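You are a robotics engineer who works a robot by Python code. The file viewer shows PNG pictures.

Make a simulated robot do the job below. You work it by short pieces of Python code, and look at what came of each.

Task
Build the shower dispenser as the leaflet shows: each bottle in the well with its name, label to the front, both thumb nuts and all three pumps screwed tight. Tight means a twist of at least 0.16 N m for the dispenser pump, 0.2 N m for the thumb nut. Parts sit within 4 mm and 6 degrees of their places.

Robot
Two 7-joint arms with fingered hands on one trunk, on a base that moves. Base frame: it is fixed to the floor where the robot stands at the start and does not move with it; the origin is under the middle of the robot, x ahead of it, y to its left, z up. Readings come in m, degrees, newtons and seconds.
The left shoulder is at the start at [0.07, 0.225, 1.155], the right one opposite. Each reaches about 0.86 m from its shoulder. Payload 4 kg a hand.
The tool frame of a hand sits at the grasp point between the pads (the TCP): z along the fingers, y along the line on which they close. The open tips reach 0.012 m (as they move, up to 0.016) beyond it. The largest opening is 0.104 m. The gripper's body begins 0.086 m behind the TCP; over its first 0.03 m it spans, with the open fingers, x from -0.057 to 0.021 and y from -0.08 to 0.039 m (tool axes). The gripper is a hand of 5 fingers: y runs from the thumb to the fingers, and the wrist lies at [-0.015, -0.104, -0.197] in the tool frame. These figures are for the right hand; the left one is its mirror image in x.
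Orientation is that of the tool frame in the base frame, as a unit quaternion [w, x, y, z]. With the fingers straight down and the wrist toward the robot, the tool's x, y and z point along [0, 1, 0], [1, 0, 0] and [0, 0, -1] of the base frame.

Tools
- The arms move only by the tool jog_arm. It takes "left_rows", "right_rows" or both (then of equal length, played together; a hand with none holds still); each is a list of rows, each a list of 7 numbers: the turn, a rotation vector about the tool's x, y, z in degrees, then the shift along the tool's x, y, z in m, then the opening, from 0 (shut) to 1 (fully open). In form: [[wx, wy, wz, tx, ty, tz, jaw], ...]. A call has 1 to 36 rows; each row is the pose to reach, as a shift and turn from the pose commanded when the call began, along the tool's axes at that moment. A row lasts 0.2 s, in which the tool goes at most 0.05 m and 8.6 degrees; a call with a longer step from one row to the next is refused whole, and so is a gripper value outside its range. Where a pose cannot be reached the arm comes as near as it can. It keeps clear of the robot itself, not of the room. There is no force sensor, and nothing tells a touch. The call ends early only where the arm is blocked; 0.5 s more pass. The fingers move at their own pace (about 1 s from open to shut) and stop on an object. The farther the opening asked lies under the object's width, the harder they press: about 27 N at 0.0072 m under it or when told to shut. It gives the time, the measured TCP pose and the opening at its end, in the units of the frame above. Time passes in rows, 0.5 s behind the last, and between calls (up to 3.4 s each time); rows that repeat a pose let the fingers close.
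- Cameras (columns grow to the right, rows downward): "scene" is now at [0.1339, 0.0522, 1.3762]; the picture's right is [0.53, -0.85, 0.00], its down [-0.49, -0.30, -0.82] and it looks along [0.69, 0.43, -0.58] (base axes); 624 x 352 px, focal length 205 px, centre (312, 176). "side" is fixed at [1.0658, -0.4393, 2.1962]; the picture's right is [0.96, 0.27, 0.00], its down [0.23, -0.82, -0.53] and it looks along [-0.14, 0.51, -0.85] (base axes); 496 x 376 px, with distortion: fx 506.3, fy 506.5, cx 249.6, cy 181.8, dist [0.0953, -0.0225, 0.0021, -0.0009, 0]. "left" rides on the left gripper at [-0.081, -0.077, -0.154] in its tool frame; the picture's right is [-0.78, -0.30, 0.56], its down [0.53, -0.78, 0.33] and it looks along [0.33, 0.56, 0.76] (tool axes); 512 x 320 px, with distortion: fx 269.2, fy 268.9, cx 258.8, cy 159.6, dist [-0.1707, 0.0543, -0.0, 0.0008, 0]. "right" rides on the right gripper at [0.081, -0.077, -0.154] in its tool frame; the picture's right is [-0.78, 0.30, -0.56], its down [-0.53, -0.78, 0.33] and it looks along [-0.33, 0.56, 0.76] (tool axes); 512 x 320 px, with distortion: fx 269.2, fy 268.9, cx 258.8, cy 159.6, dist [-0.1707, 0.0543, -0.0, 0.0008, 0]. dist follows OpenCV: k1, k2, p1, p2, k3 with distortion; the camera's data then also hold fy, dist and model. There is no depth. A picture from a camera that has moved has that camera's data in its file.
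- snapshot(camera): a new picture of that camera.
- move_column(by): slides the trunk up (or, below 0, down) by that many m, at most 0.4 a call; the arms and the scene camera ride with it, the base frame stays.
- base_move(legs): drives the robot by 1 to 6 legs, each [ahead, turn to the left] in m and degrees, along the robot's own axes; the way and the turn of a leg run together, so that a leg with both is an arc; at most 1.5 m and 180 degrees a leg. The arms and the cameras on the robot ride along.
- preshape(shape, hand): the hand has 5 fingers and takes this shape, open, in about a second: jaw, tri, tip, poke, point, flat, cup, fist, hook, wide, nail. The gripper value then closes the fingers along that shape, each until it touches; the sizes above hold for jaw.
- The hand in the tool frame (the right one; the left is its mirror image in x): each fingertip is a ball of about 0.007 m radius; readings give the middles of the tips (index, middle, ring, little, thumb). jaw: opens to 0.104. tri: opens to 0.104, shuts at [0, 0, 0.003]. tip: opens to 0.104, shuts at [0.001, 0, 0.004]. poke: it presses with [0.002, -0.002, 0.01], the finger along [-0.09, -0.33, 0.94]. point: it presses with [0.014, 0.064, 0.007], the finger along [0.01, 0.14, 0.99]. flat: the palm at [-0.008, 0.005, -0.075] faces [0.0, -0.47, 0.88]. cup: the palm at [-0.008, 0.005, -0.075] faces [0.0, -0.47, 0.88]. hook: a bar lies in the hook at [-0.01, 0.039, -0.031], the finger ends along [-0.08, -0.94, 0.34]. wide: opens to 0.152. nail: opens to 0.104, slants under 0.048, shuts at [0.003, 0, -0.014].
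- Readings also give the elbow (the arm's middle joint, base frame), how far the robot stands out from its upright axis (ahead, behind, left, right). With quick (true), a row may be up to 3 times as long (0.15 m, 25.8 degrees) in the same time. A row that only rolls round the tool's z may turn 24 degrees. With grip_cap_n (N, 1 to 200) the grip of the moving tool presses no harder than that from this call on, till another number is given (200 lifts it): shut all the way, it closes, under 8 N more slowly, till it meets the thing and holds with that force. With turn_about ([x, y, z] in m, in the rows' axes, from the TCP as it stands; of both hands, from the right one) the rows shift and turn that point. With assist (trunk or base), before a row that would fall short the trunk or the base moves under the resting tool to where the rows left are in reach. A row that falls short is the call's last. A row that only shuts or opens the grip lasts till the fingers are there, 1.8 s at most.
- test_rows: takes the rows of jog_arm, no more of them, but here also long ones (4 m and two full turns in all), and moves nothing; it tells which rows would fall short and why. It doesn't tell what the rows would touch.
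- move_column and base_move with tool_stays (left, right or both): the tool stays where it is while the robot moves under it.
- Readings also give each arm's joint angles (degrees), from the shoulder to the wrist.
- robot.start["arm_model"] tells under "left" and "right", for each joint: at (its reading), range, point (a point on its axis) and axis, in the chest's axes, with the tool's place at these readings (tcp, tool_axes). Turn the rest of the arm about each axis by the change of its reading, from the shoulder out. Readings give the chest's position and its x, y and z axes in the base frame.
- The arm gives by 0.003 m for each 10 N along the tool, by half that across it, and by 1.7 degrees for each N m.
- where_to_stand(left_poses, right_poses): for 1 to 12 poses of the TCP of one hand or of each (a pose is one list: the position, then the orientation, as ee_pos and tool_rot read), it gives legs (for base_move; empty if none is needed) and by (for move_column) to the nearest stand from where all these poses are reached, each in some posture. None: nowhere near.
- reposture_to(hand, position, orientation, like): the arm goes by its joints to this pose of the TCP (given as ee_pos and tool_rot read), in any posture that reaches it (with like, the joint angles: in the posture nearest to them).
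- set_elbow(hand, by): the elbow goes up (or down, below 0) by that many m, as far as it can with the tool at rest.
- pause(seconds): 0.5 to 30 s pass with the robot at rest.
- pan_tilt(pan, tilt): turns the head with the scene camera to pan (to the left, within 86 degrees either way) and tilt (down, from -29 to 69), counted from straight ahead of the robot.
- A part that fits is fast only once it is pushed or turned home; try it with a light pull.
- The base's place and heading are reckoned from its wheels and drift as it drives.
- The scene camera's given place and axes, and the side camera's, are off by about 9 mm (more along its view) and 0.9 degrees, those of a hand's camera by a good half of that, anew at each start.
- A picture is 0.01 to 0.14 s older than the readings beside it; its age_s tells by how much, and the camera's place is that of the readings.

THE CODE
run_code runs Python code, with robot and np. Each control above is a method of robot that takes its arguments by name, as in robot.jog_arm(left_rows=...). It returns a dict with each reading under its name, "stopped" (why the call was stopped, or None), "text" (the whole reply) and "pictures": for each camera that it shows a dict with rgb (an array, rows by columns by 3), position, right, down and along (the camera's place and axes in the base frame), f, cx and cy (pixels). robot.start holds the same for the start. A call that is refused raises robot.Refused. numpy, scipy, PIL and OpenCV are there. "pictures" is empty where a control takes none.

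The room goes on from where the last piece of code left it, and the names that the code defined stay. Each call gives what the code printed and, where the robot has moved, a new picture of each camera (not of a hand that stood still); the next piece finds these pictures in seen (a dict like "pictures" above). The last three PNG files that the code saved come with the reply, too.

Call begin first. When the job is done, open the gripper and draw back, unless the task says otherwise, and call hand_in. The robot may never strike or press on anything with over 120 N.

Request:
begin()

```text
The code runs in /workdir/runs/start0.
time_s: 0.0
left_ee_pos: [0.4969, 0.3677, 1.1081]
left_tool_rot: [0.0, 0.707, 0.707, 0.001]
left_width: 0.1037
left_shape: jaw
left_fingertips: [[-0.0058, 0.0579, 0.0025], [0.0112, 0.0594, 0.0041], [0.0284, 0.0609, 0.0001], [0.0427, 0.0569, -0.018], [-0.0005, -0.0585, 0.0029]]
left_joint angles: [57.7, 61.9, -17.6, 112.7, 67.3, -104.5, 29.2]
left_elbow: [0.2143, 0.5129, 1.0865]
right_ee_pos: [0.5095, -0.0231, 1.0928]
right_tool_rot: [0.0, 0.707, 0.707, 0.0]
right_width: 0.1037
right_shape: jaw
right_fingertips: [[0.0063, 0.0581, 0.0023], [-0.0108, 0.0597, 0.0033], [-0.0273, 0.0593, -0.0002], [-0.0432, 0.0573, -0.0185], [0.0007, -0.0586, 0.0023]]
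right_joint angles: [93.0, 21.3, -68.5, 108.7, -118.3, 106.1, -102.7]
right_elbow: [0.3798, -0.3293, 1.179]
trunk travel left (down, up): [-0.65, 0.29]
robot x, y, heading: [0.0018, 0.0017, 0.0]
stands out: [0.585, 0.27, 0.593, 0.396]
chest position: [0.0009, 0.0003, 1.1541]
chest axes: [[1.0, 0.0, -0.0002], [0.0, 1.0, -0.0001], [0.0002, 0.0001, 1.0]]
head pan, tilt: [31.9, 35.1]
at 0 s; pictures: scene, right, left, side
```

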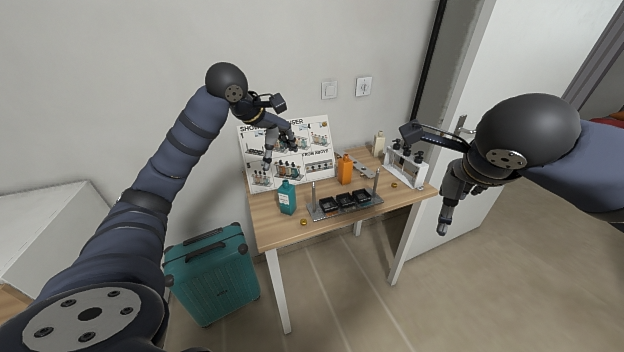

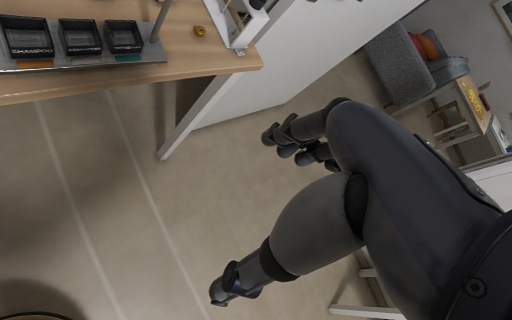

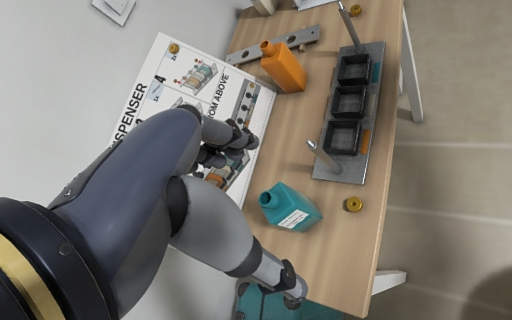

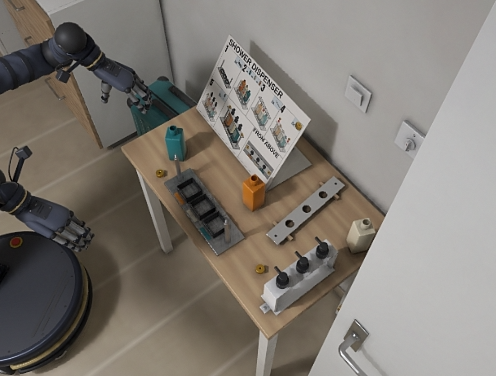

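```python
from PIL import Image
import cv2, json
s=robot.start
print(s.keys())
for k,v in s['pictures'].items():
    print(k,{a:(b if a!='rgb' else b.shape) for a,b in v.items()})
print(json.dumps(s['arm_model'],default=str))
def up(img,f=3,name='a.png',box=None):
    if box: img=img[box[1]:box[3],box[0]:box[2]]
    Image.fromarray(cv2.resize(img,None,fx=f,fy=f,interpolation=cv2.INTER_CUBIC)).save(name)
up(s['pictures']['side']['rgb'],4,'a.png',(110,20,400,350))
up(s['pictures']['scene']['rgb'],5,'b.png',(220,100,450,260))
up(s['pictures']['left']['rgb'],3,'c.png',(100,0,450,320))
```

```text
dict_keys(['stopped', 'text', 'time_s', 'left_ee_pos', 'left_tool_rot', 'left_width', 'left_shape', 'left_fingertips', 'left_joint angles', 'left_elbow', 'right_ee_pos', 'right_tool_rot', 'right_width', 'right_shape', 'right_fingertips', 'right_joint angles', 'right_elbow', 'trunk travel left (down, up)', 'robot x, y, heading', 'stands out', 'chest position', 'chest axes', 'head pan, tilt', 'pictures', 'arm_model'])
scene {'position': array([0.1339, 0.0522, 1.3762]), 'right': array([ 0.5277, -0.8494,  0.    ]), 'down': array([-0.4886, -0.3036, -0.818 ]), 'along': array([ 0.6948,  0.4317, -0.5752]), 'f': 204.7, 'cx': 312.0, 'cy': 176.0, 'age_s': 0.053, 'rgb': (352, 624, 3)}
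right {'position': array([0.4317, 0.0575, 1.2471]), 'right': array([ 0.2953, -0.7762,  0.5572]), 'down': array([-0.777 , -0.5344, -0.3327]), 'along': array([ 0.5559, -0.3346, -0.7609]), 'f': 269.2, 'cx': 258.8, 'cy': 159.6, 'fy': 268.9, 'dist': array([-0.1707,  0.0543, -0.    ,  0.0008,  0.    ]), 'model': 'radial', 'age_s': 0.039, 'rgb': (320, 512, 3)}
left {'position': array([0.4188, 0.2867, 1.2625]), 'right': array([-0.2965, -0.7769, -0.5555]), 'down': array([-0.7774,  0.5343, -0.3322]), 'along': array([ 0.5548,  0.3333, -0.7623]), 'f': 269.2, 'cx': 258.8, 'cy': 159.6, 'fy': 268.9, 'dist': array([-0.1707,  0.0543, -0.    ,  0.0008,  0.    ]), 'model': 'radial', 'age_s': 0.038, 'rgb': (320, 512, 3)}
side {'position': array([ 1.0658, -0.4393,  2.1962]), 'right': array([0.9634, 0.268 , 0.    ]), 'down': array([ 0.2274, -0.8174, -0.5292]), 'along': array([-0.1418,  0.5099, -0.8485]), 'f': 506.3, 'cx': 249.6, 'cy': 181.8, 'fy': 506.5, 'dist': array([ 0.0953, -0.0225,  0.0021, -0.0009,  0.    ]), 'model': 'radial', 'age_s': 0.085, 'rgb': (376, 496, 3)}
{"left": {"at": [57.66, 61.86, -17.63, 112.7, 67.29, -104.48, 29.19], "range": [[-66.0, 170.0], [-23.0, 147.0], [-147.0, 147.0], [2.0, 144.0], [-164.0, 164.0], [-115.0, 115.0], [-172.0, 172.0]], "point": [[0.0698, 0.1548, 0.0001], [0.0698, 0.2248, 0.0001], [0.1092, 0.3121, -0.0248], [0.216, 0.513, -0.0698], [0.2811, 0.4813, 0.0009], [0.3917, 0.3818, 0.1502], [0.4248, 0.3818, 0.1063]], "axis": [[0.0, -1.0, -0.0001], [0.5348, -0.0001, 0.845], [-0.3986, -0.8818, 0.2521], [0.5481, -0.4494, -0.7054], [-0.5246, 0.4722, -0.7084], [-0.3893, -0.8731, -0.2936], [-0.6019, -0.0001, 0.7986]], "slides": [false, false, false, false, false, false, false], "tcp": [0.4962, 0.3668, -0.047], "tool_axes": [[-0.0001, 1.0, 0.0001], [1.0, 0.0001, 0.0001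], [0.0001, 0.0001, -1.0]]}, "right": {"at": [93.04, 21.32, -68.47, 108.75, -118.33, 106.06, -102.71], "range": [[-66.0, 170.0], [-23.0, 147.0], [-147.0, 147.0], [2.0, 144.0], [-164.0, 164.0], [-115.0, 115.0], [-172.0, 172.0]], "point": [[0.0698, -0.1552, 0.0001], [0.0698, -0.2252, 0.0], [0.1619, -0.2612, 0.005], [0.3831, -0.3278, 0.0241], [0.403, -0.2361, 0.062], [0.4035, -0.0385, 0.1355], [0.4366, -0.0385, 0.0915]], "axis": [[0.0, -1.0, -0.0001], [0.0532, 0.0001, -0.9986], [0.9303, -0.3635, 0.0495], [-0.1827, -0.342, 0.9218], [0.0023, 0.9374, 0.3483], [-0.7787, 0.2202, -0.5875], [0.6023, 0.0, -0.7983]], "slides": [false, false, false, false, false, false, false], "tcp": [0.5081, -0.0235, -0.0617], "tool_axes": [[0.0001, 1.0, 0.0], [1.0, -0.0001, 0.0006], [0.0006, 0.0, -1.0]]}}
at 0 s; pictures: a.png, b.png, c.png
```

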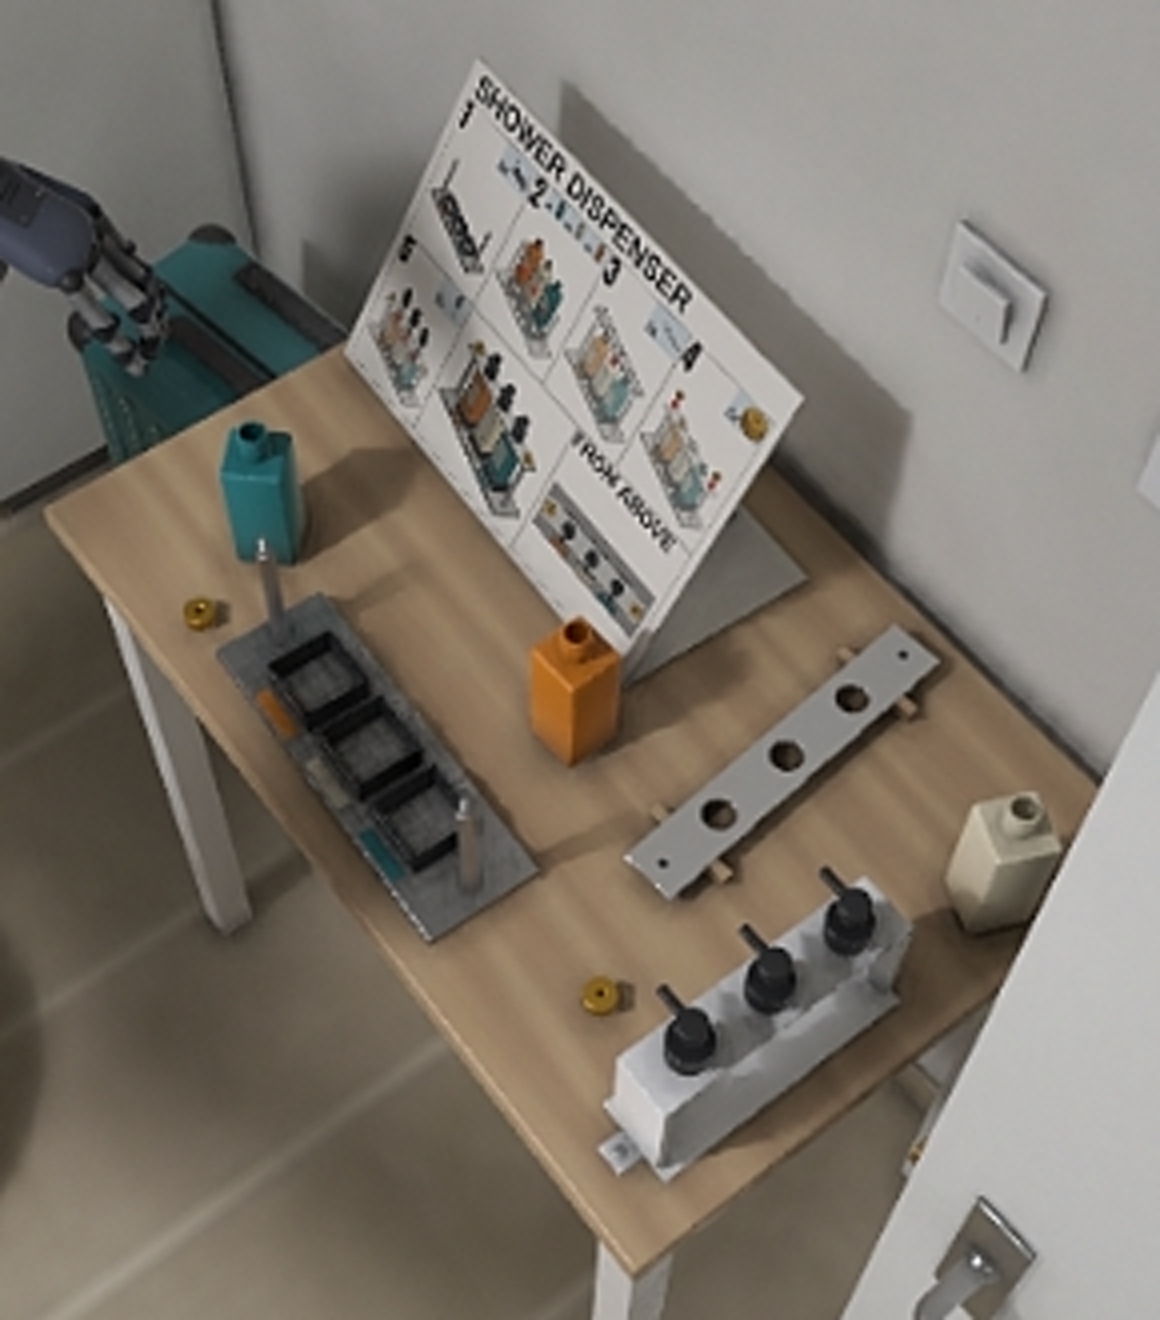

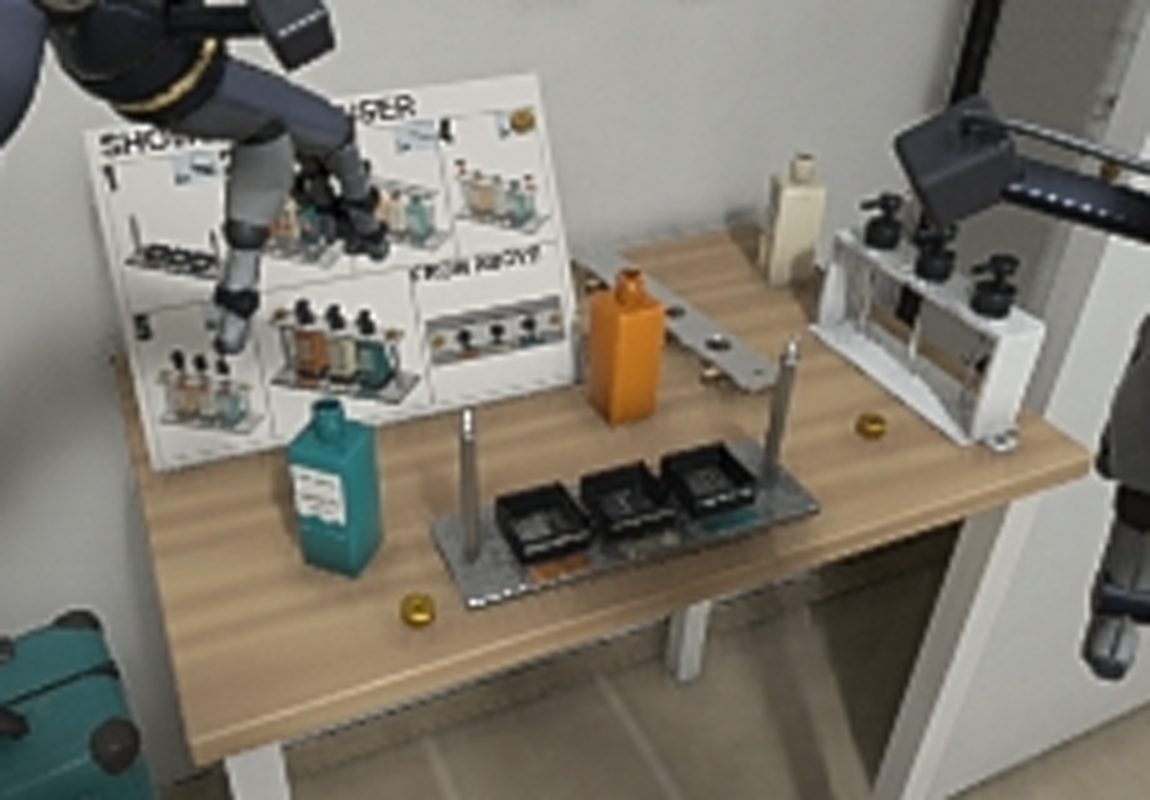

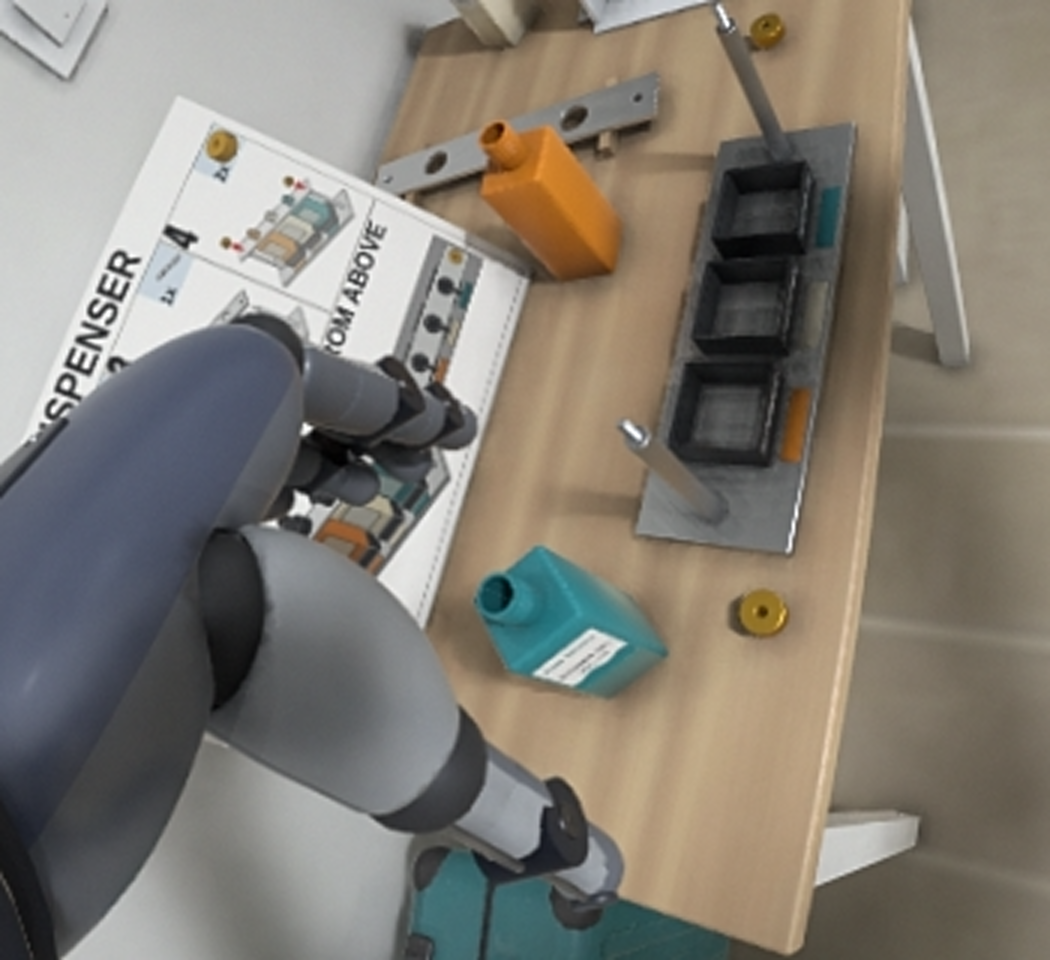

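```python
from scipy.spatial.transform import Rotation as Rot
from scipy.optimize import least_squares
np.set_printoptions(precision=4,suppress=True,linewidth=160)
def KD(c):
    K=np.array([[c['f'],0,c['cx']],[0,c.get('fy',c['f']),c['cy']],[0,0,1.]])
    D=np.array(c.get('dist',np.zeros(5)),float)
    return K,D
def camR(c):
    R=np.array([c['right'],c['down'],c['along']],float).T
    u,_,vt=np.linalg.svd(R); return u@vt
def ray(c,uv):
    K,D=KD(c)
    p=cv2.undistortPointsIter(np.array([[uv]],float),K,D,None,None,(3,50,1e-9))[0,0]
    d=camR(c)@np.array([p[0],p[1],1.]); return np.array(c['position'],float),d/np.linalg.norm(d)
def proj(c,P):
    K,D=KD(c); P=np.atleast_2d(np.array(P,float))
    X=(P-c['position'])@camR(c)
    uv,_=cv2.projectPoints(X.reshape(-1,1,3),np.zeros(3),np.zeros(3),K,D)
    return uv[:,0]
def onz(c,uv,z):
    o,d=ray(c,uv); return o+d*(z-o[2])/d[2]
def tri(obs):
    A=np.zeros((3,3));b=np.zeros(3)
    for c,uv in obs:
        o,d=ray(c,uv); M=np.eye(3)-np.outer(d,d); A+=M;b+=M@o
    P=np.linalg.solve(A,b)
    return P,[np.round(proj(c,P)[0]-uv,1).tolist() for c,uv in obs]
P0=s['pictures']
S=lambda u,v:(P0['side'],(110+(u+.5)/4-.5,20+(v+.5)/4-.5))
C=lambda u,v:(P0['scene'],(220+(u+.5)/5-.5,100+(v+.5)/5-.5))
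L=lambda u,v:(P0['left'],(100+(u+.5)/3-.5,(v+.5)/3-.5))
pts={'nutL':[S(200,610),C(417,607),L(763,611)],'nutR':[S(599,994),C(871,425),L(766,29)],
'postL':[S(262,543),C(467,410),L(628,428)],'postR':[S(464,800),C(792,342),L(717,8)],
'teal':[S(250,431),C(327,405),L(494,594)],'orange':[S(577,629),C(629,272),L(495,133)],'cream':[S(1023,804),C(803,157)],
'baseFL':[S(216,651),C(470,605),L(791,550)],'baseFR':[S(432,938),C(819,508),L(856,124)],'baseBL':[S(322,594),C(430,520),L(638,533)],
'tabFL':[S(46,511),C(192,755),L(795,948)],'tabFR':[S(636,1270),C(1089,455)],
'barH1':[S(663,862),C(758,372),L(638,98)],'barH2':[S(903,654),L(389,179)],
'pump1':[S(692,1025),C(1000,265)],'pump3':[S(852,903),C(888,200)],
'leafTL':[S(478,60),C(83,131)],'leafTR':[S(803,399),C(537,73),L(177,97)],'leafBL':[S(344,352),C(155,471)],'leafBR':[S(628,650),C(577,380),L(530,277)]}
for k,v in pts.items(): print(k,*tri(v))
```

```text
nutL [0.5497 0.3457 0.8244] [[1.0, -0.5], [0.7, -0.6], [2.4, 2.5]]
nutR [0.9423 0.1203 0.8161] [[0.9, -1.9], [0.9, 0.9], [0.2, -0.4]]
postL [0.6181 0.3434 0.9528] [[0.4, -1.5], [1.4, 0.6], [0.2, 1.3]]
postR [0.8262 0.1796 0.9487] [[0.6, -1.9], [1.3, 0.9], [-0.2, 0.4]]
teal [0.5764 0.4339 0.9548] [[0.5, -0.0], [1.0, -1.0], [1.5, 4.0]]
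orange [0.8635 0.3308 0.9499] [[-0.4, -0.5], [1.4, 0.3], [-1.9, 1.7]]
cream [1.1996 0.283  0.9431] [[0.4, -1.6], [0.6, 0.6]]
baseFL [0.5741 0.316  0.8198] [[1.0, -0.8], [0.7, -0.3], [2.4, 2.0]]
baseFR [0.8118 0.1293 0.8139] [[0.7, -1.5], [0.9, 0.9], [-0.1, -0.2]]
baseBL [0.6354 0.3912 0.8174] [[0.6, -0.7], [0.6, -0.2], [1.5, 1.3]]
tabFL [0.3863 0.4133 0.8026] [[1.7, 0.6], [0.3, -1.5], [3.9, 5.2]]
tabFR [ 1.0171 -0.0554  0.8035] [[1.6, -3.0], [1.9, 1.3]]
barH1 [0.9609 0.2305 0.823 ] [[0.4, -1.5], [1.0, 0.8], [-0.5, 0.1]]
barH2 [1.1006 0.4538 0.8223] [[-0.1, 0.3], [-0.3, 0.0]]
pump1 [1.0183 0.0617 0.9582] [[1.2, -3.0], [1.7, 1.2]]
pump3 [1.1004 0.1731 0.9579] [[0.8, -2.7], [1.3, 1.0]]
leafTL [0.6649 0.7597 1.0569] [[0.2, 1.2], [-0.7, -0.6]]
leafTR [0.9861 0.491  1.0614] [[-0.4, 0.1], [1.4, -0.3], [-1.3, 2.8]]
leafBL [0.5684 0.6364 0.8094] [[-0.0, 1.1], [-0.7, -0.6]]
leafBR [0.8855 0.3894 0.8113] [[-1.9, 4.2], [-0.3, -1.1], [-3.9, 1.6]]
at 0 s; pictures: none, as the robot has not moved
```

```python
ims=[]
for p,t in [(-30,45),(0,69),(80,50),(40,65)]:
    r=robot.pan_tilt(pan=p,tilt=t)
    if not r['pictures']: r=robot.snapshot(camera='scene')
    ims.append(r['pictures']['scene']['rgb'])
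print(r['text'])
Image.fromarray(np.vstack([np.hstack(ims[:2]),np.hstack(ims[2:])])).save('a.png')
```

```text
taken
at 6 s; pictures: scene, side, a.png
```

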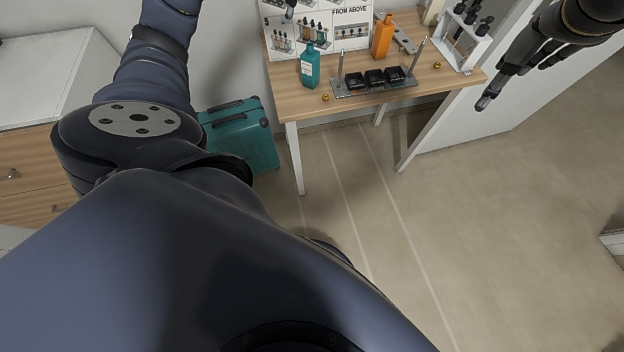

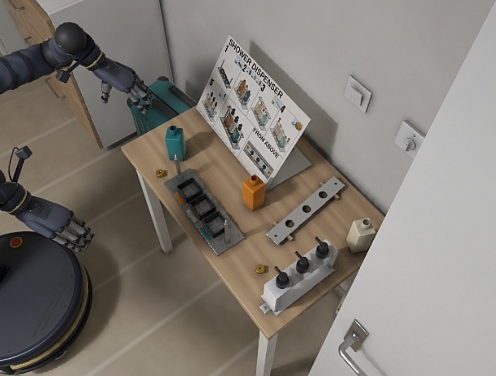

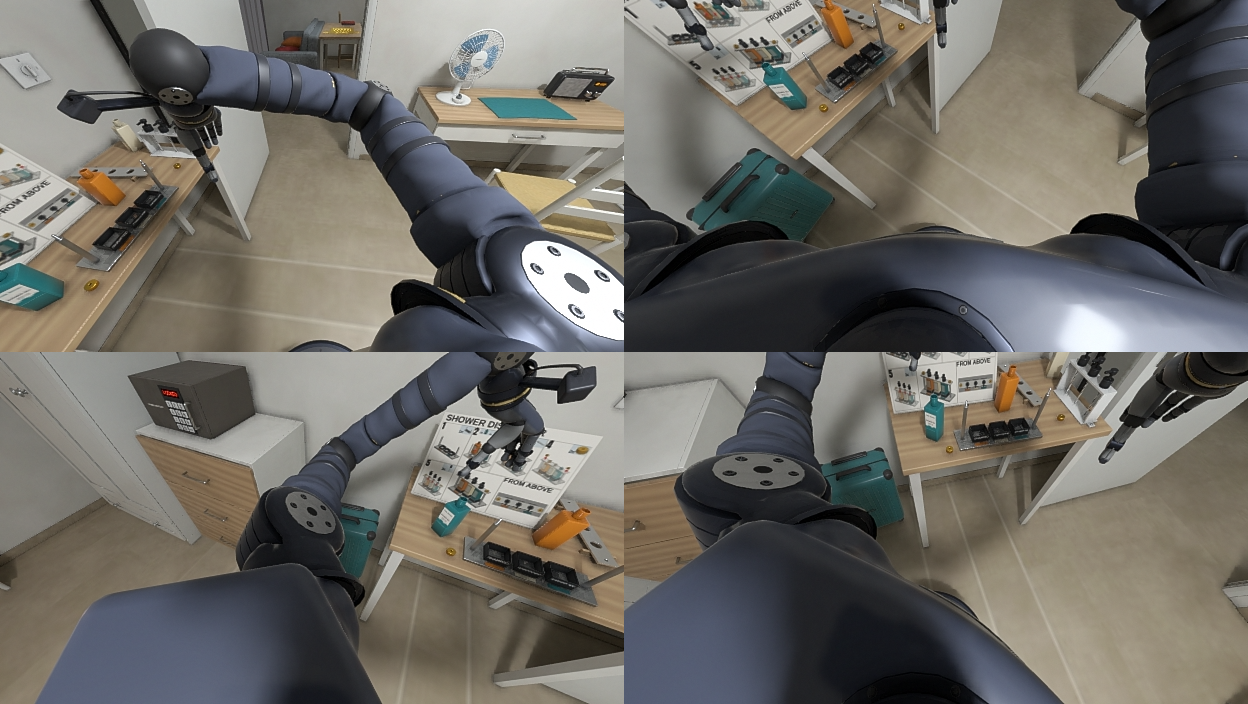

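```python
c=seen['scene']
for k,uv in {'doorfoot':(398,172),'doorhinge':(511,130),'legFL':(302,194),'legBR':(378,125),'frame':(600,238),'case':(280,168)}.items():
    print(k,onz(c,uv,0))
print(tri([(P0['scene'],(389,284)),(P0['right'],(160,158)),(c,(398,172))]))
print(tri([(P0['scene'],(287,333)),(c,(302,194)),(P0['side'],(167,252))]))
print(tri([(P0['scene'],(462,122)),(P0['side'],(355,335))]))
print(r['text']); 
r=robot.pause(seconds=0.5); print(r['text'])
```

```text
doorfoot [ 1.0006 -0.0154  0.    ]
doorhinge [ 1.9128 -0.5191  0.    ]
legFL [0.4263 0.406  0.    ]
legBR [1.2699 0.3244 0.    ]
frame [ 1.4112 -1.2233  0.    ]
case [0.4745 0.6619 0.    ]
(array([ 1.0327, -0.0095, -0.0475]), [[-0.9, -0.5], [2.4, 1.5], [-0.9, -0.6]])
(array([ 0.4279,  0.4044, -0.0055]), [[-0.6, -0.6], [0.4, 0.2], [-0.2, 0.3]])
(array([ 1.2101, -0.0595,  1.0514]), [[3.1, 1.8], [2.4, -6.0]])
taken
time_s: 7.0
left_ee_pos: [0.4968, 0.3677, 1.1081]
left_tool_rot: [0.0, 0.707, 0.707, 0.001]
left_width: 0.1037
left_shape: jaw
left_fingertips: [[-0.0058, 0.0579, 0.0025], [0.0112, 0.0594, 0.0041], [0.0284, 0.0609, 0.0001], [0.0427, 0.0569, -0.018], [-0.0005, -0.0585, 0.0029]]
left_joint angles: [57.7, 61.9, -17.6, 112.7, 67.3, -104.5, 29.2]
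left_elbow: [0.2143, 0.5129, 1.0865]
right_ee_pos: [0.5095, -0.0231, 1.0928]
right_tool_rot: [0.0, 0.707, 0.707, 0.0]
right_width: 0.1037
right_shape: jaw
right_fingertips: [[0.0063, 0.0581, 0.0023], [-0.0108, 0.0597, 0.0033], [-0.0273, 0.0593, -0.0002], [-0.0432, 0.0573, -0.0185], [0.0007, -0.0586, 0.0023]]
right_joint angles: [93.0, 21.3, -68.5, 108.7, -118.3, 106.1, -102.7]
right_elbow: [0.3798, -0.3293, 1.179]
trunk travel left (down, up): [-0.65, 0.29]
robot x, y, heading: [0.0018, 0.0017, 0.0]
stands out: [0.584, 0.27, 0.593, 0.396]
chest position: [0.0009, 0.0003, 1.1541]
chest axes: [[1.0, 0.0, -0.0002], [0.0, 1.0, -0.0001], [0.0002, 0.0001, 1.0]]
head pan, tilt: [40.0, 65.0]
at 7 s; pictures: scene, side
```

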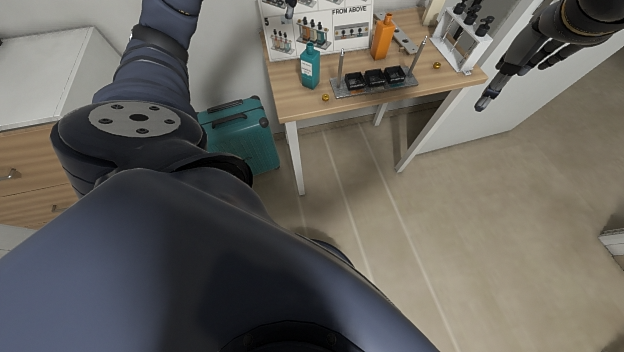

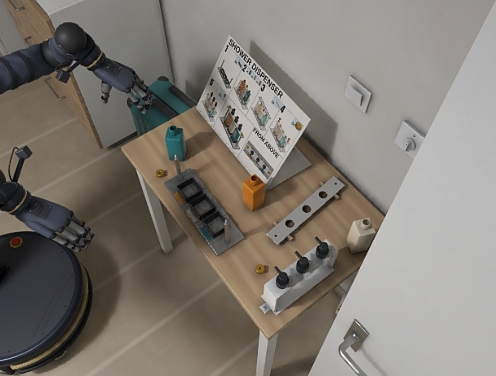

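```python
AM=s['arm_model']
def q2R(q): return Rot.from_quat([q[1],q[2],q[3],q[0]]).as_matrix()
def R2q(R):
    q=Rot.from_matrix(R).as_quat(); return [float(q[3]),float(q[0]),float(q[1]),float(q[2])]
def rodr(a,t):
    K=np.array([[0,-a[2],a[1]],[a[2],0,-a[0]],[-a[1],a[0],0]]); return np.eye(3)+np.sin(t)*K+(1-np.cos(t))*K@K
MM={}
for h in ('left','right'):
    m=AM[h]; ax=np.array(m['axis']); ax/=np.linalg.norm(ax,axis=1)[:,None]
    MM[h]=dict(at=np.array(m['at']),ax=ax,pt=np.array(m['point']),rng=np.array(m['range']),tcp=np.array(m['tcp']),R=np.array(m['tool_axes']).T)
def fk(h,q,full=False):
    m=MM[h]; R=np.eye(3); t=np.zeros(3); P=[];A=[]
    for i in range(7):
        P.append(R@m['pt'][i]+t); A.append(R@m['ax'][i])
        Ri=rodr(m['ax'][i],np.radians(q[i]-m['at'][i])); ti=m['pt'][i]-Ri@m['pt'][i]
        t=R@ti+t; R=R@Ri
    p=R@m['tcp']+t; Rt=R@m['R']
    return (p,Rt,np.array(P),np.array(A)) if full else (p,Rt)
def ik(h,p,R,q0,it=80,margin=3):
    m=MM[h]; q=np.array(q0,float); lo=m['rng'][:,0]+margin; hi=m['rng'][:,1]-margin
    for k in range(it):
        pc,Rc,P,A=fk(h,q,True)
        e=np.r_[p-pc,0.3*Rot.from_matrix(R@Rc.T).as_rotvec()]
        if np.linalg.norm(e)<2e-4: break
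        J=np.vstack([np.cross(A,pc-P).T,0.3*A.T])
        w=np.ones(7)
        for _ in range(3):
            Jw=J*w; dq=np.degrees(Jw.T@np.linalg.solve(Jw@Jw.T+1e-4*np.eye(6),e))*w
            bad=((q<=lo+1e-6)&(dq<0))|((q>=hi-1e-6)&(dq>0))
            if not bad.any(): break
            w[bad]=0
        n=np.abs(dq).max()
        if n>15: dq*=15/n
        q=np.clip(q+dq,lo,hi)
    return q,np.linalg.norm(e)
RD=np.array([[0,1,0],[1,0,0],[0,0,-1.]]).T
def Rz(a): return rodr([0,0,1],np.radians(a))
for h,pp in (('right',[0.50,-0.05,-0.2]),('right',[0.45,-0.05,-0.2]),('right',[0.45,-0.05,-0.3]),('right',[0.5,-0.2,-0.2]),('right',[0.5,0.1,-0.2])):
    out=[]
    for sg in (1,-1):
        q,e=ik(h,np.array(pp),RD,MM[h]['at']); a=0
        while abs(a)<300:
            q2,e=ik(h,np.array(pp),Rz(a+sg*10)@RD,q)
            if e>1e-3: break
            q=q2;a+=sg*10
        out.append((a,np.round(q),np.round(fk(h,q,True)[2][3],2)))
    print(h,pp,out)
```

```text
right [0.5, -0.05, -0.2] [(60, array([  90.,   42.,  -91.,  110.,  -97.,   53., -169.]), array([ 0.33, -0.43,  0.  ])), (-290, array([ 125.,   28., -137.,  107.,  -45.,   22.,  152.]), array([ 0.32, -0.37,  0.16]))]
right [0.45, -0.05, -0.2] [(60, array([  79.,   44.,  -78.,  121., -105.,   62., -162.]), array([ 0.32, -0.44, -0.04])), (-290, array([ 129.,   30., -138.,  118.,  -59.,   18.,  169.]), array([ 0.31, -0.38,  0.17]))]
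right [0.45, -0.05, -0.3] [(70, array([ 102.,   37., -125.,  115., -100.,   25., -169.]), array([ 0.34, -0.41,  0.05])), (-300, array([  26.,   20.,  -30.,  118., -135.,   90.,  169.]), array([ 0.22, -0.33, -0.27]))]
right [0.5, -0.2, -0.2] [(40, array([  73.,   64.,  -70.,  118., -103.,   61., -165.]), array([ 0.23, -0.51, -0.04])), (-300, array([ 123.,   57., -133.,  111.,  -63.,   36.,  156.]), array([ 0.24, -0.49,  0.09]))]
right [0.5, 0.1, -0.2] [(60, array([  82.,   16.,  -81.,   98., -110.,   63., -157.]), array([ 0.39, -0.3 , -0.04])), (-70, array([  99.,  -18., -103.,   63.,  -94.,  112.,  -33.]), array([ 0.37, -0.1 ,  0.04]))]
at 7 s; pictures: none, as the robot has not moved
```

```python
ST={}
def upd(r):
    for k,v in r.items():
        if k not in('pictures',): ST[k]=v
    if r.get('stopped'): print('STOPPED:',r['stopped'])
    return r
upd(robot.move_column(by=0.12))
r=upd(robot.base_move(legs=[[0,-47],[0.47,0],[0,99]]))
print(r['text'])
r=upd(robot.pan_tilt(pan=0,tilt=40))
```

```text
time_s: 18.0
left_ee_pos: [0.3964, 0.2559, 1.2273]
left_tool_rot: [0.001, 0.37, 0.929, 0.0]
left_width: 0.1037
left_shape: jaw
left_fingertips: [[-0.0058, 0.0579, 0.0025], [0.0112, 0.0594, 0.0041], [0.0284, 0.0609, 0.0001], [0.0427, 0.0569, -0.018], [-0.0005, -0.0585, 0.0029]]
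left_joint angles: [58.1, 61.9, -17.9, 112.6, 67.5, -104.5, 29.3]
left_elbow: [0.0994, 0.1528, 1.2035]
right_ee_pos: [0.6872, -0.0054, 1.2135]
right_tool_rot: [0.0, 0.37, 0.929, 0.0]
right_width: 0.1037
right_shape: jaw
right_fingertips: [[0.0063, 0.0581, 0.0023], [-0.0108, 0.0597, 0.0033], [-0.0273, 0.0593, -0.0002], [-0.0432, 0.0573, -0.0185], [0.0007, -0.0586, 0.0023]]
right_joint angles: [93.5, 21.4, -68.7, 108.7, -117.9, 106.0, -102.6]
right_elbow: [0.8232, -0.307, 1.2988]
trunk travel left (down, up): [-0.768, 0.172]
robot x, y, heading: [0.3194, -0.3602, 46.8]
stands out: [0.584, 0.27, 0.593, 0.396]
chest position: [0.3213, -0.358, 1.2738]
chest axes: [[0.6873, 0.7263, 0.0], [-0.7263, 0.6873, -0.0006], [-0.0005, 0.0004, 1.0]]
head pan, tilt: [40.0, 65.0]
at 19 s; pictures: scene, right, left, side
```

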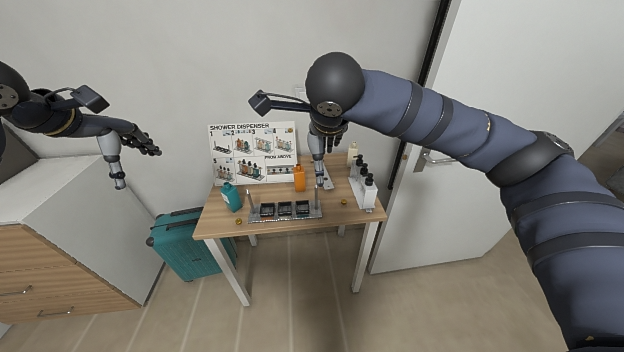

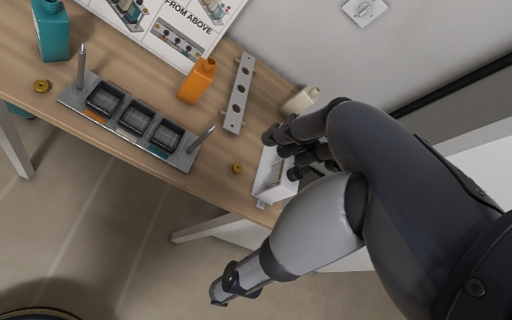

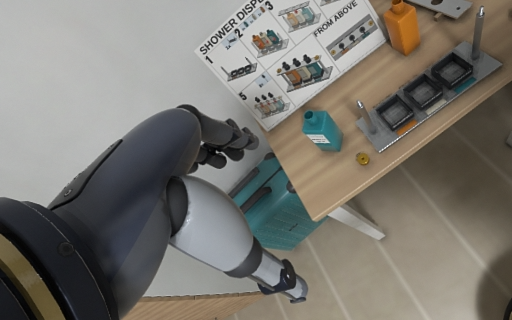

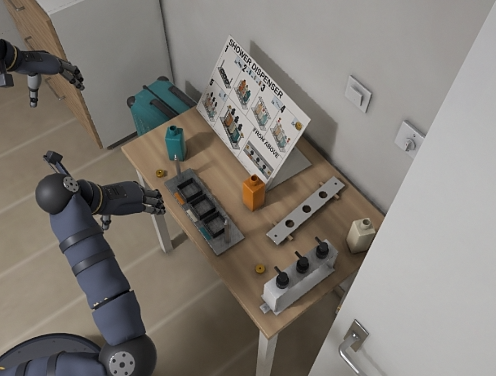

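```python
r=upd(robot.base_move(legs=[[0,5.5],[0.29,0]]))
print(r['text'])
r=upd(robot.pan_tilt(pan=0,tilt=48))
```

```text
time_s: 22.1
left_ee_pos: [0.5295, 0.4849, 1.2291]
left_tool_rot: [0.0, 0.332, 0.943, 0.001]
left_width: 0.1037
left_shape: jaw
left_fingertips: [[-0.0058, 0.0579, 0.0025], [0.0112, 0.0594, 0.0041], [0.0284, 0.0609, 0.0001], [0.0427, 0.0569, -0.018], [-0.0005, -0.0585, 0.0029]]
left_joint angles: [58.2, 61.9, -18.0, 112.6, 67.5, -104.6, 29.3]
left_elbow: [0.2408, 0.3605, 1.2027]
right_ee_pos: [0.8408, 0.2511, 1.2138]
right_tool_rot: [0.0, 0.331, 0.944, 0.001]
right_width: 0.1037
right_shape: jaw
right_fingertips: [[0.0063, 0.0581, 0.0023], [-0.0108, 0.0597, 0.0033], [-0.0273, 0.0593, -0.0002], [-0.0432, 0.0573, -0.0185], [0.0007, -0.0586, 0.0023]]
right_joint angles: [93.5, 21.4, -68.6, 108.7, -117.9, 106.0, -102.6]
right_elbow: [0.9976, -0.0371, 1.2991]
trunk travel left (down, up): [-0.768, 0.172]
robot x, y, heading: [0.5077, -0.1273, 51.3]
stands out: [0.582, 0.27, 0.593, 0.396]
chest position: [0.5044, -0.1309, 1.2735]
chest axes: [[0.6257, 0.7801, 0.0019], [-0.7801, 0.6257, -0.0002], [-0.0013, -0.0013, 1.0]]
head pan, tilt: [0.0, 40.0]
at 23 s; pictures: scene, right, left, side
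```

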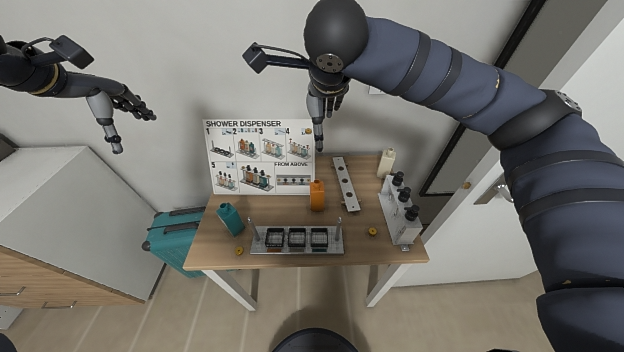

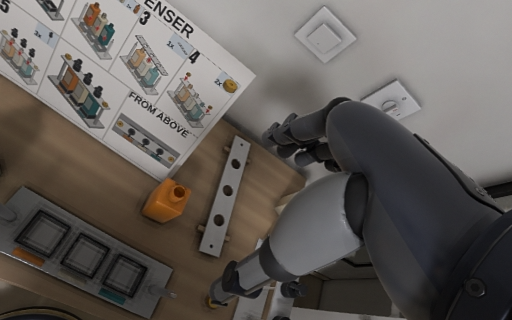

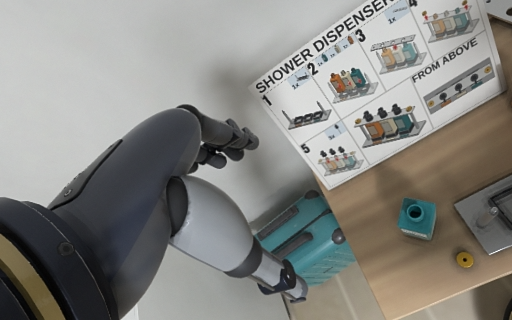

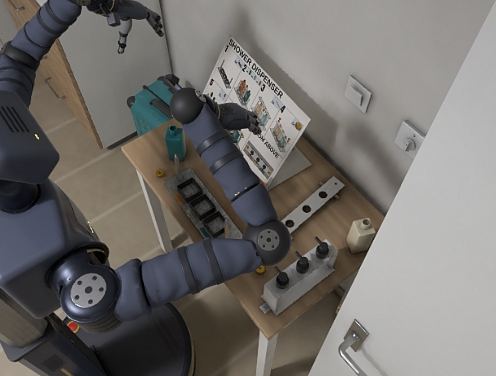

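```python
WO=np.array([0.505,-0.130,0]); WR=Rz(51.3)
toW=lambda p:(np.array(p,float)-WO)@WR
frW=lambda p:WR@np.array(p,float)+WO
def pose(h): return toW(ST[h+'_ee_pos']), WR.T@q2R(ST[h+'_tool_rot'])
def camW(c):
    d=dict(c); d['position']=toW(c['position'])
    for k in('right','down','along'): d[k]=np.array(c[k])@WR
    return d
CMD={h:pose(h) for h in('left','right')}; JAW={'left':1.0,'right':1.0}
def sync(h=None):
    for k in ([h] if h else ['left','right']): CMD[k]=pose(k)
def Rx(a): return rodr([1,0,0],np.radians(a))
def Ry(a): return rodr([0,1,0],np.radians(a))
def rv(R): return np.degrees(Rot.from_matrix(R).as_rotvec())
def interp(p0,R0,j0,wps,step,astep):
    out=[]
    for w in wps:
        p,R,j=w[:3]; p=p0 if p is None else np.array(p,float); R=R0 if R is None else R; j=j0 if j is None else j
        d=rv(R0.T@R); n=w[3] if len(w)>3 else max(1,int(np.ceil(max(np.linalg.norm(p-p0)/step,np.linalg.norm(d)/astep)-1e-6)))
        for i in range(1,n+1):
            t=i/n; out.append((p0+(p-p0)*t,R0@Rot.from_rotvec(np.radians(d*t)).as_matrix(),j0+(j-j0)*t))
        p0,R0,j0=p,R,j
    return out
def mkrows(h,seq):
    p0,R0=CMD[h]
    return [[*map(float,rv(R0.T@R)),*map(float,R0.T@(p-p0)),float(np.clip(j,0,1))] for p,R,j in seq]
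LAST={}
def rep(h):
    p,R=pose(h); pc,Rc=CMD[h]
    print(h,'p',p,'err mm',np.round((p-pc)*1000,1),'rot err',np.round(rv(R@Rc.T),2),'w',ST[h+'_width'],'q',ST[h+'_joint angles'],'elb',np.round(toW(ST[h+'_elbow']),2),'t',ST['time_s'])
def play(h,seq,quiet=False,**kw):
    global LAST
    while seq:
        n=36
        for k in range(1,min(36,len(seq))+1):
            if np.linalg.norm(rv(CMD[h][1].T@seq[k-1][1]))>170: n=k-1;break
        part,seq=seq[:n],seq[n:]
        r=upd(robot.jog_arm(**{h+'_rows':mkrows(h,part)},**kw)); LAST=r
        CMD[h]=(part[-1][0],part[-1][1]); JAW[h]=part[-1][2]
        if r['stopped'] or 'short' in r['text']:
            print(r['text'][:600]); rep(h); sync(h); return False
    if not quiet: rep(h)
    return True
def path(h,wps,step=0.03,astep=7,**kw): return play(h,interp(*CMD[h],JAW[h],wps,step,astep),**kw)
def go(h,p=None,R=None,j=None,**kw): return path(h,[(p,R,j)],**kw)
def test(h,wps):
    seq=interp(*CMD[h],JAW[h],wps,0.2,40); r=robot.test_rows(**{h+'_rows':mkrows(h,seq)}); print(r['text'])
PICS=[]
def snap(cam,tag=''):
    r=robot.snapshot(camera=cam); c=camW(r['pictures'][cam]); c['cam']=cam;c['tag']=tag
    if cam in('left','right'): c['tp'],c['tR']=pose(cam); c['cmd']=CMD[cam]
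    c['id']=len(PICS); PICS.append(c); return c
print(CMD)
for k,v in pts.items(): print(k,toW(tri(v)[0]))
test('left',[([0.55,0.36,1.12],Ry(-20)@RD,None)])
```

```text
{'left': (array([0.4984, 0.3675, 1.2279]), array([[ 0.0016,  1.    ,  0.    ],
       [ 1.    , -0.0016,  0.    ],
       [ 0.    ,  0.    , -1.    ]])), 'right': (array([ 0.5086, -0.0233,  1.2134]), array([[-0.001,  1.   ,  0.   ],
       [ 1.   ,  0.001,  0.   ],
       [ 0.   ,  0.   , -1.   ]]))}
nutL [0.3992 0.2625 0.8244]
nutR [ 0.4688 -0.1848  0.8161]
postL [0.4401 0.2077 0.9528]
postR [ 0.4425 -0.0571  0.9487]
teal [0.4848 0.2969 0.9548]
orange [0.5838 0.0083 0.9499]
cream [ 0.7566 -0.2838  0.9431]
baseFL [0.3913 0.225  0.8198]
baseFR [ 0.3941 -0.0773  0.8139]
baseBL [0.4883 0.2241 0.8174]
tabFL [0.3498 0.4323 0.8026]
tabFR [ 0.3784 -0.353   0.8035]
barH1 [ 0.5664 -0.1304  0.823 ]
barH2 [ 0.828  -0.0998  0.8223]
pump1 [ 0.4705 -0.2808  0.9582]
pump3 [ 0.6088 -0.2751  0.9579]
leafTL [0.7944 0.4315 1.0569]
leafTR [0.7855 0.0128 1.0614]
leafBL [0.6377 0.4297 0.8094]
leafBR [0.6433 0.0278 0.8113]
every row is in reach
left fingertips at the last pose, as now bent (base frame): [[0.608, 0.563, 1.137], [0.595, 0.575, 1.136], [0.582, 0.585, 1.14], [0.564, 0.587, 1.157], [0.534, 0.481, 1.098]]
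at 23 s; pictures: scene, side
```

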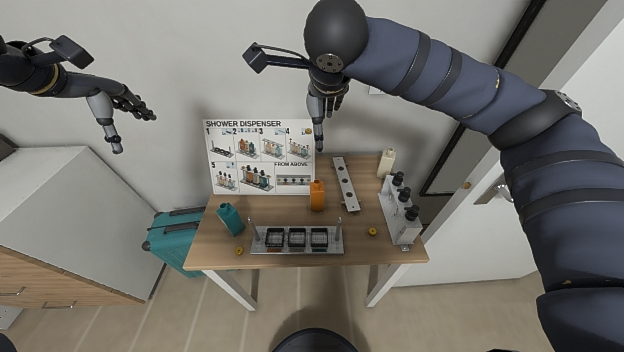

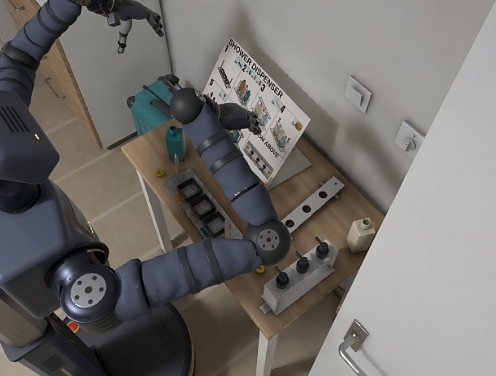

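```python
go('right',[0.48,-0.15,1.18])
go('left',[0.61,0.38,1.03],Ry(-15)@RD)
a=snap('left','leaf1')
go('left',[0.61,0.22,1.03],Ry(-15)@RD)
b=snap('left','leaf2')
def rect(c,o,ex,ey,w,h,res):
    xs=np.arange(0,w,res);ys=np.arange(0,h,res); X,Y=np.meshgrid(xs,ys)
    P=np.array(o)+X[...,None]*np.array(ex)+Y[...,None]*np.array(ey)
    uv=proj(c,P.reshape(-1,3)).reshape(*X.shape,2).astype(np.float32)
    return cv2.remap(c['rgb'],uv[...,0],uv[...,1],cv2.INTER_CUBIC)
ey=np.array([-0.15,0,-0.25]);ey/=np.linalg.norm(ey)
for c,n in((a,'a.png'),(b,'b.png')):
    Image.fromarray(rect(c,[0.80,0.46,1.075],[0,-1,0],ey,0.48,0.34,0.00035)).save(n)
```

```text
right p [ 0.4803 -0.1496  1.1783] err mm [ 0.3  0.4 -1.7] rot err [ 0.15 -0.07  0.  ] w 0.1036 q [93.8, 47.6, -72.4, 125.8, -112.3, 96.1, -106.5] elb [ 0.31 -0.46  1.29] t 24.7
left p [0.6084 0.3787 1.029 ] err mm [-1.6 -1.3 -1. ] rot err [-0.    0.03  0.18] w 0.1037 q [28.1, 57.9, -22.1, 103.8, 41.9, -58.0, 27.9] elb [0.18 0.5  1.12] t 26.8
left p [0.6105 0.2186 1.031 ] err mm [ 0.5 -1.4  1. ] rot err [-0.    0.03  0.18] w 0.1037 q [36.9, 38.0, -33.5, 111.2, 21.2, -76.7, 40.3] elb [0.25 0.42 1.06] t 28.5
at 28 s; pictures: scene, right, left, side, a.png, b.png
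```

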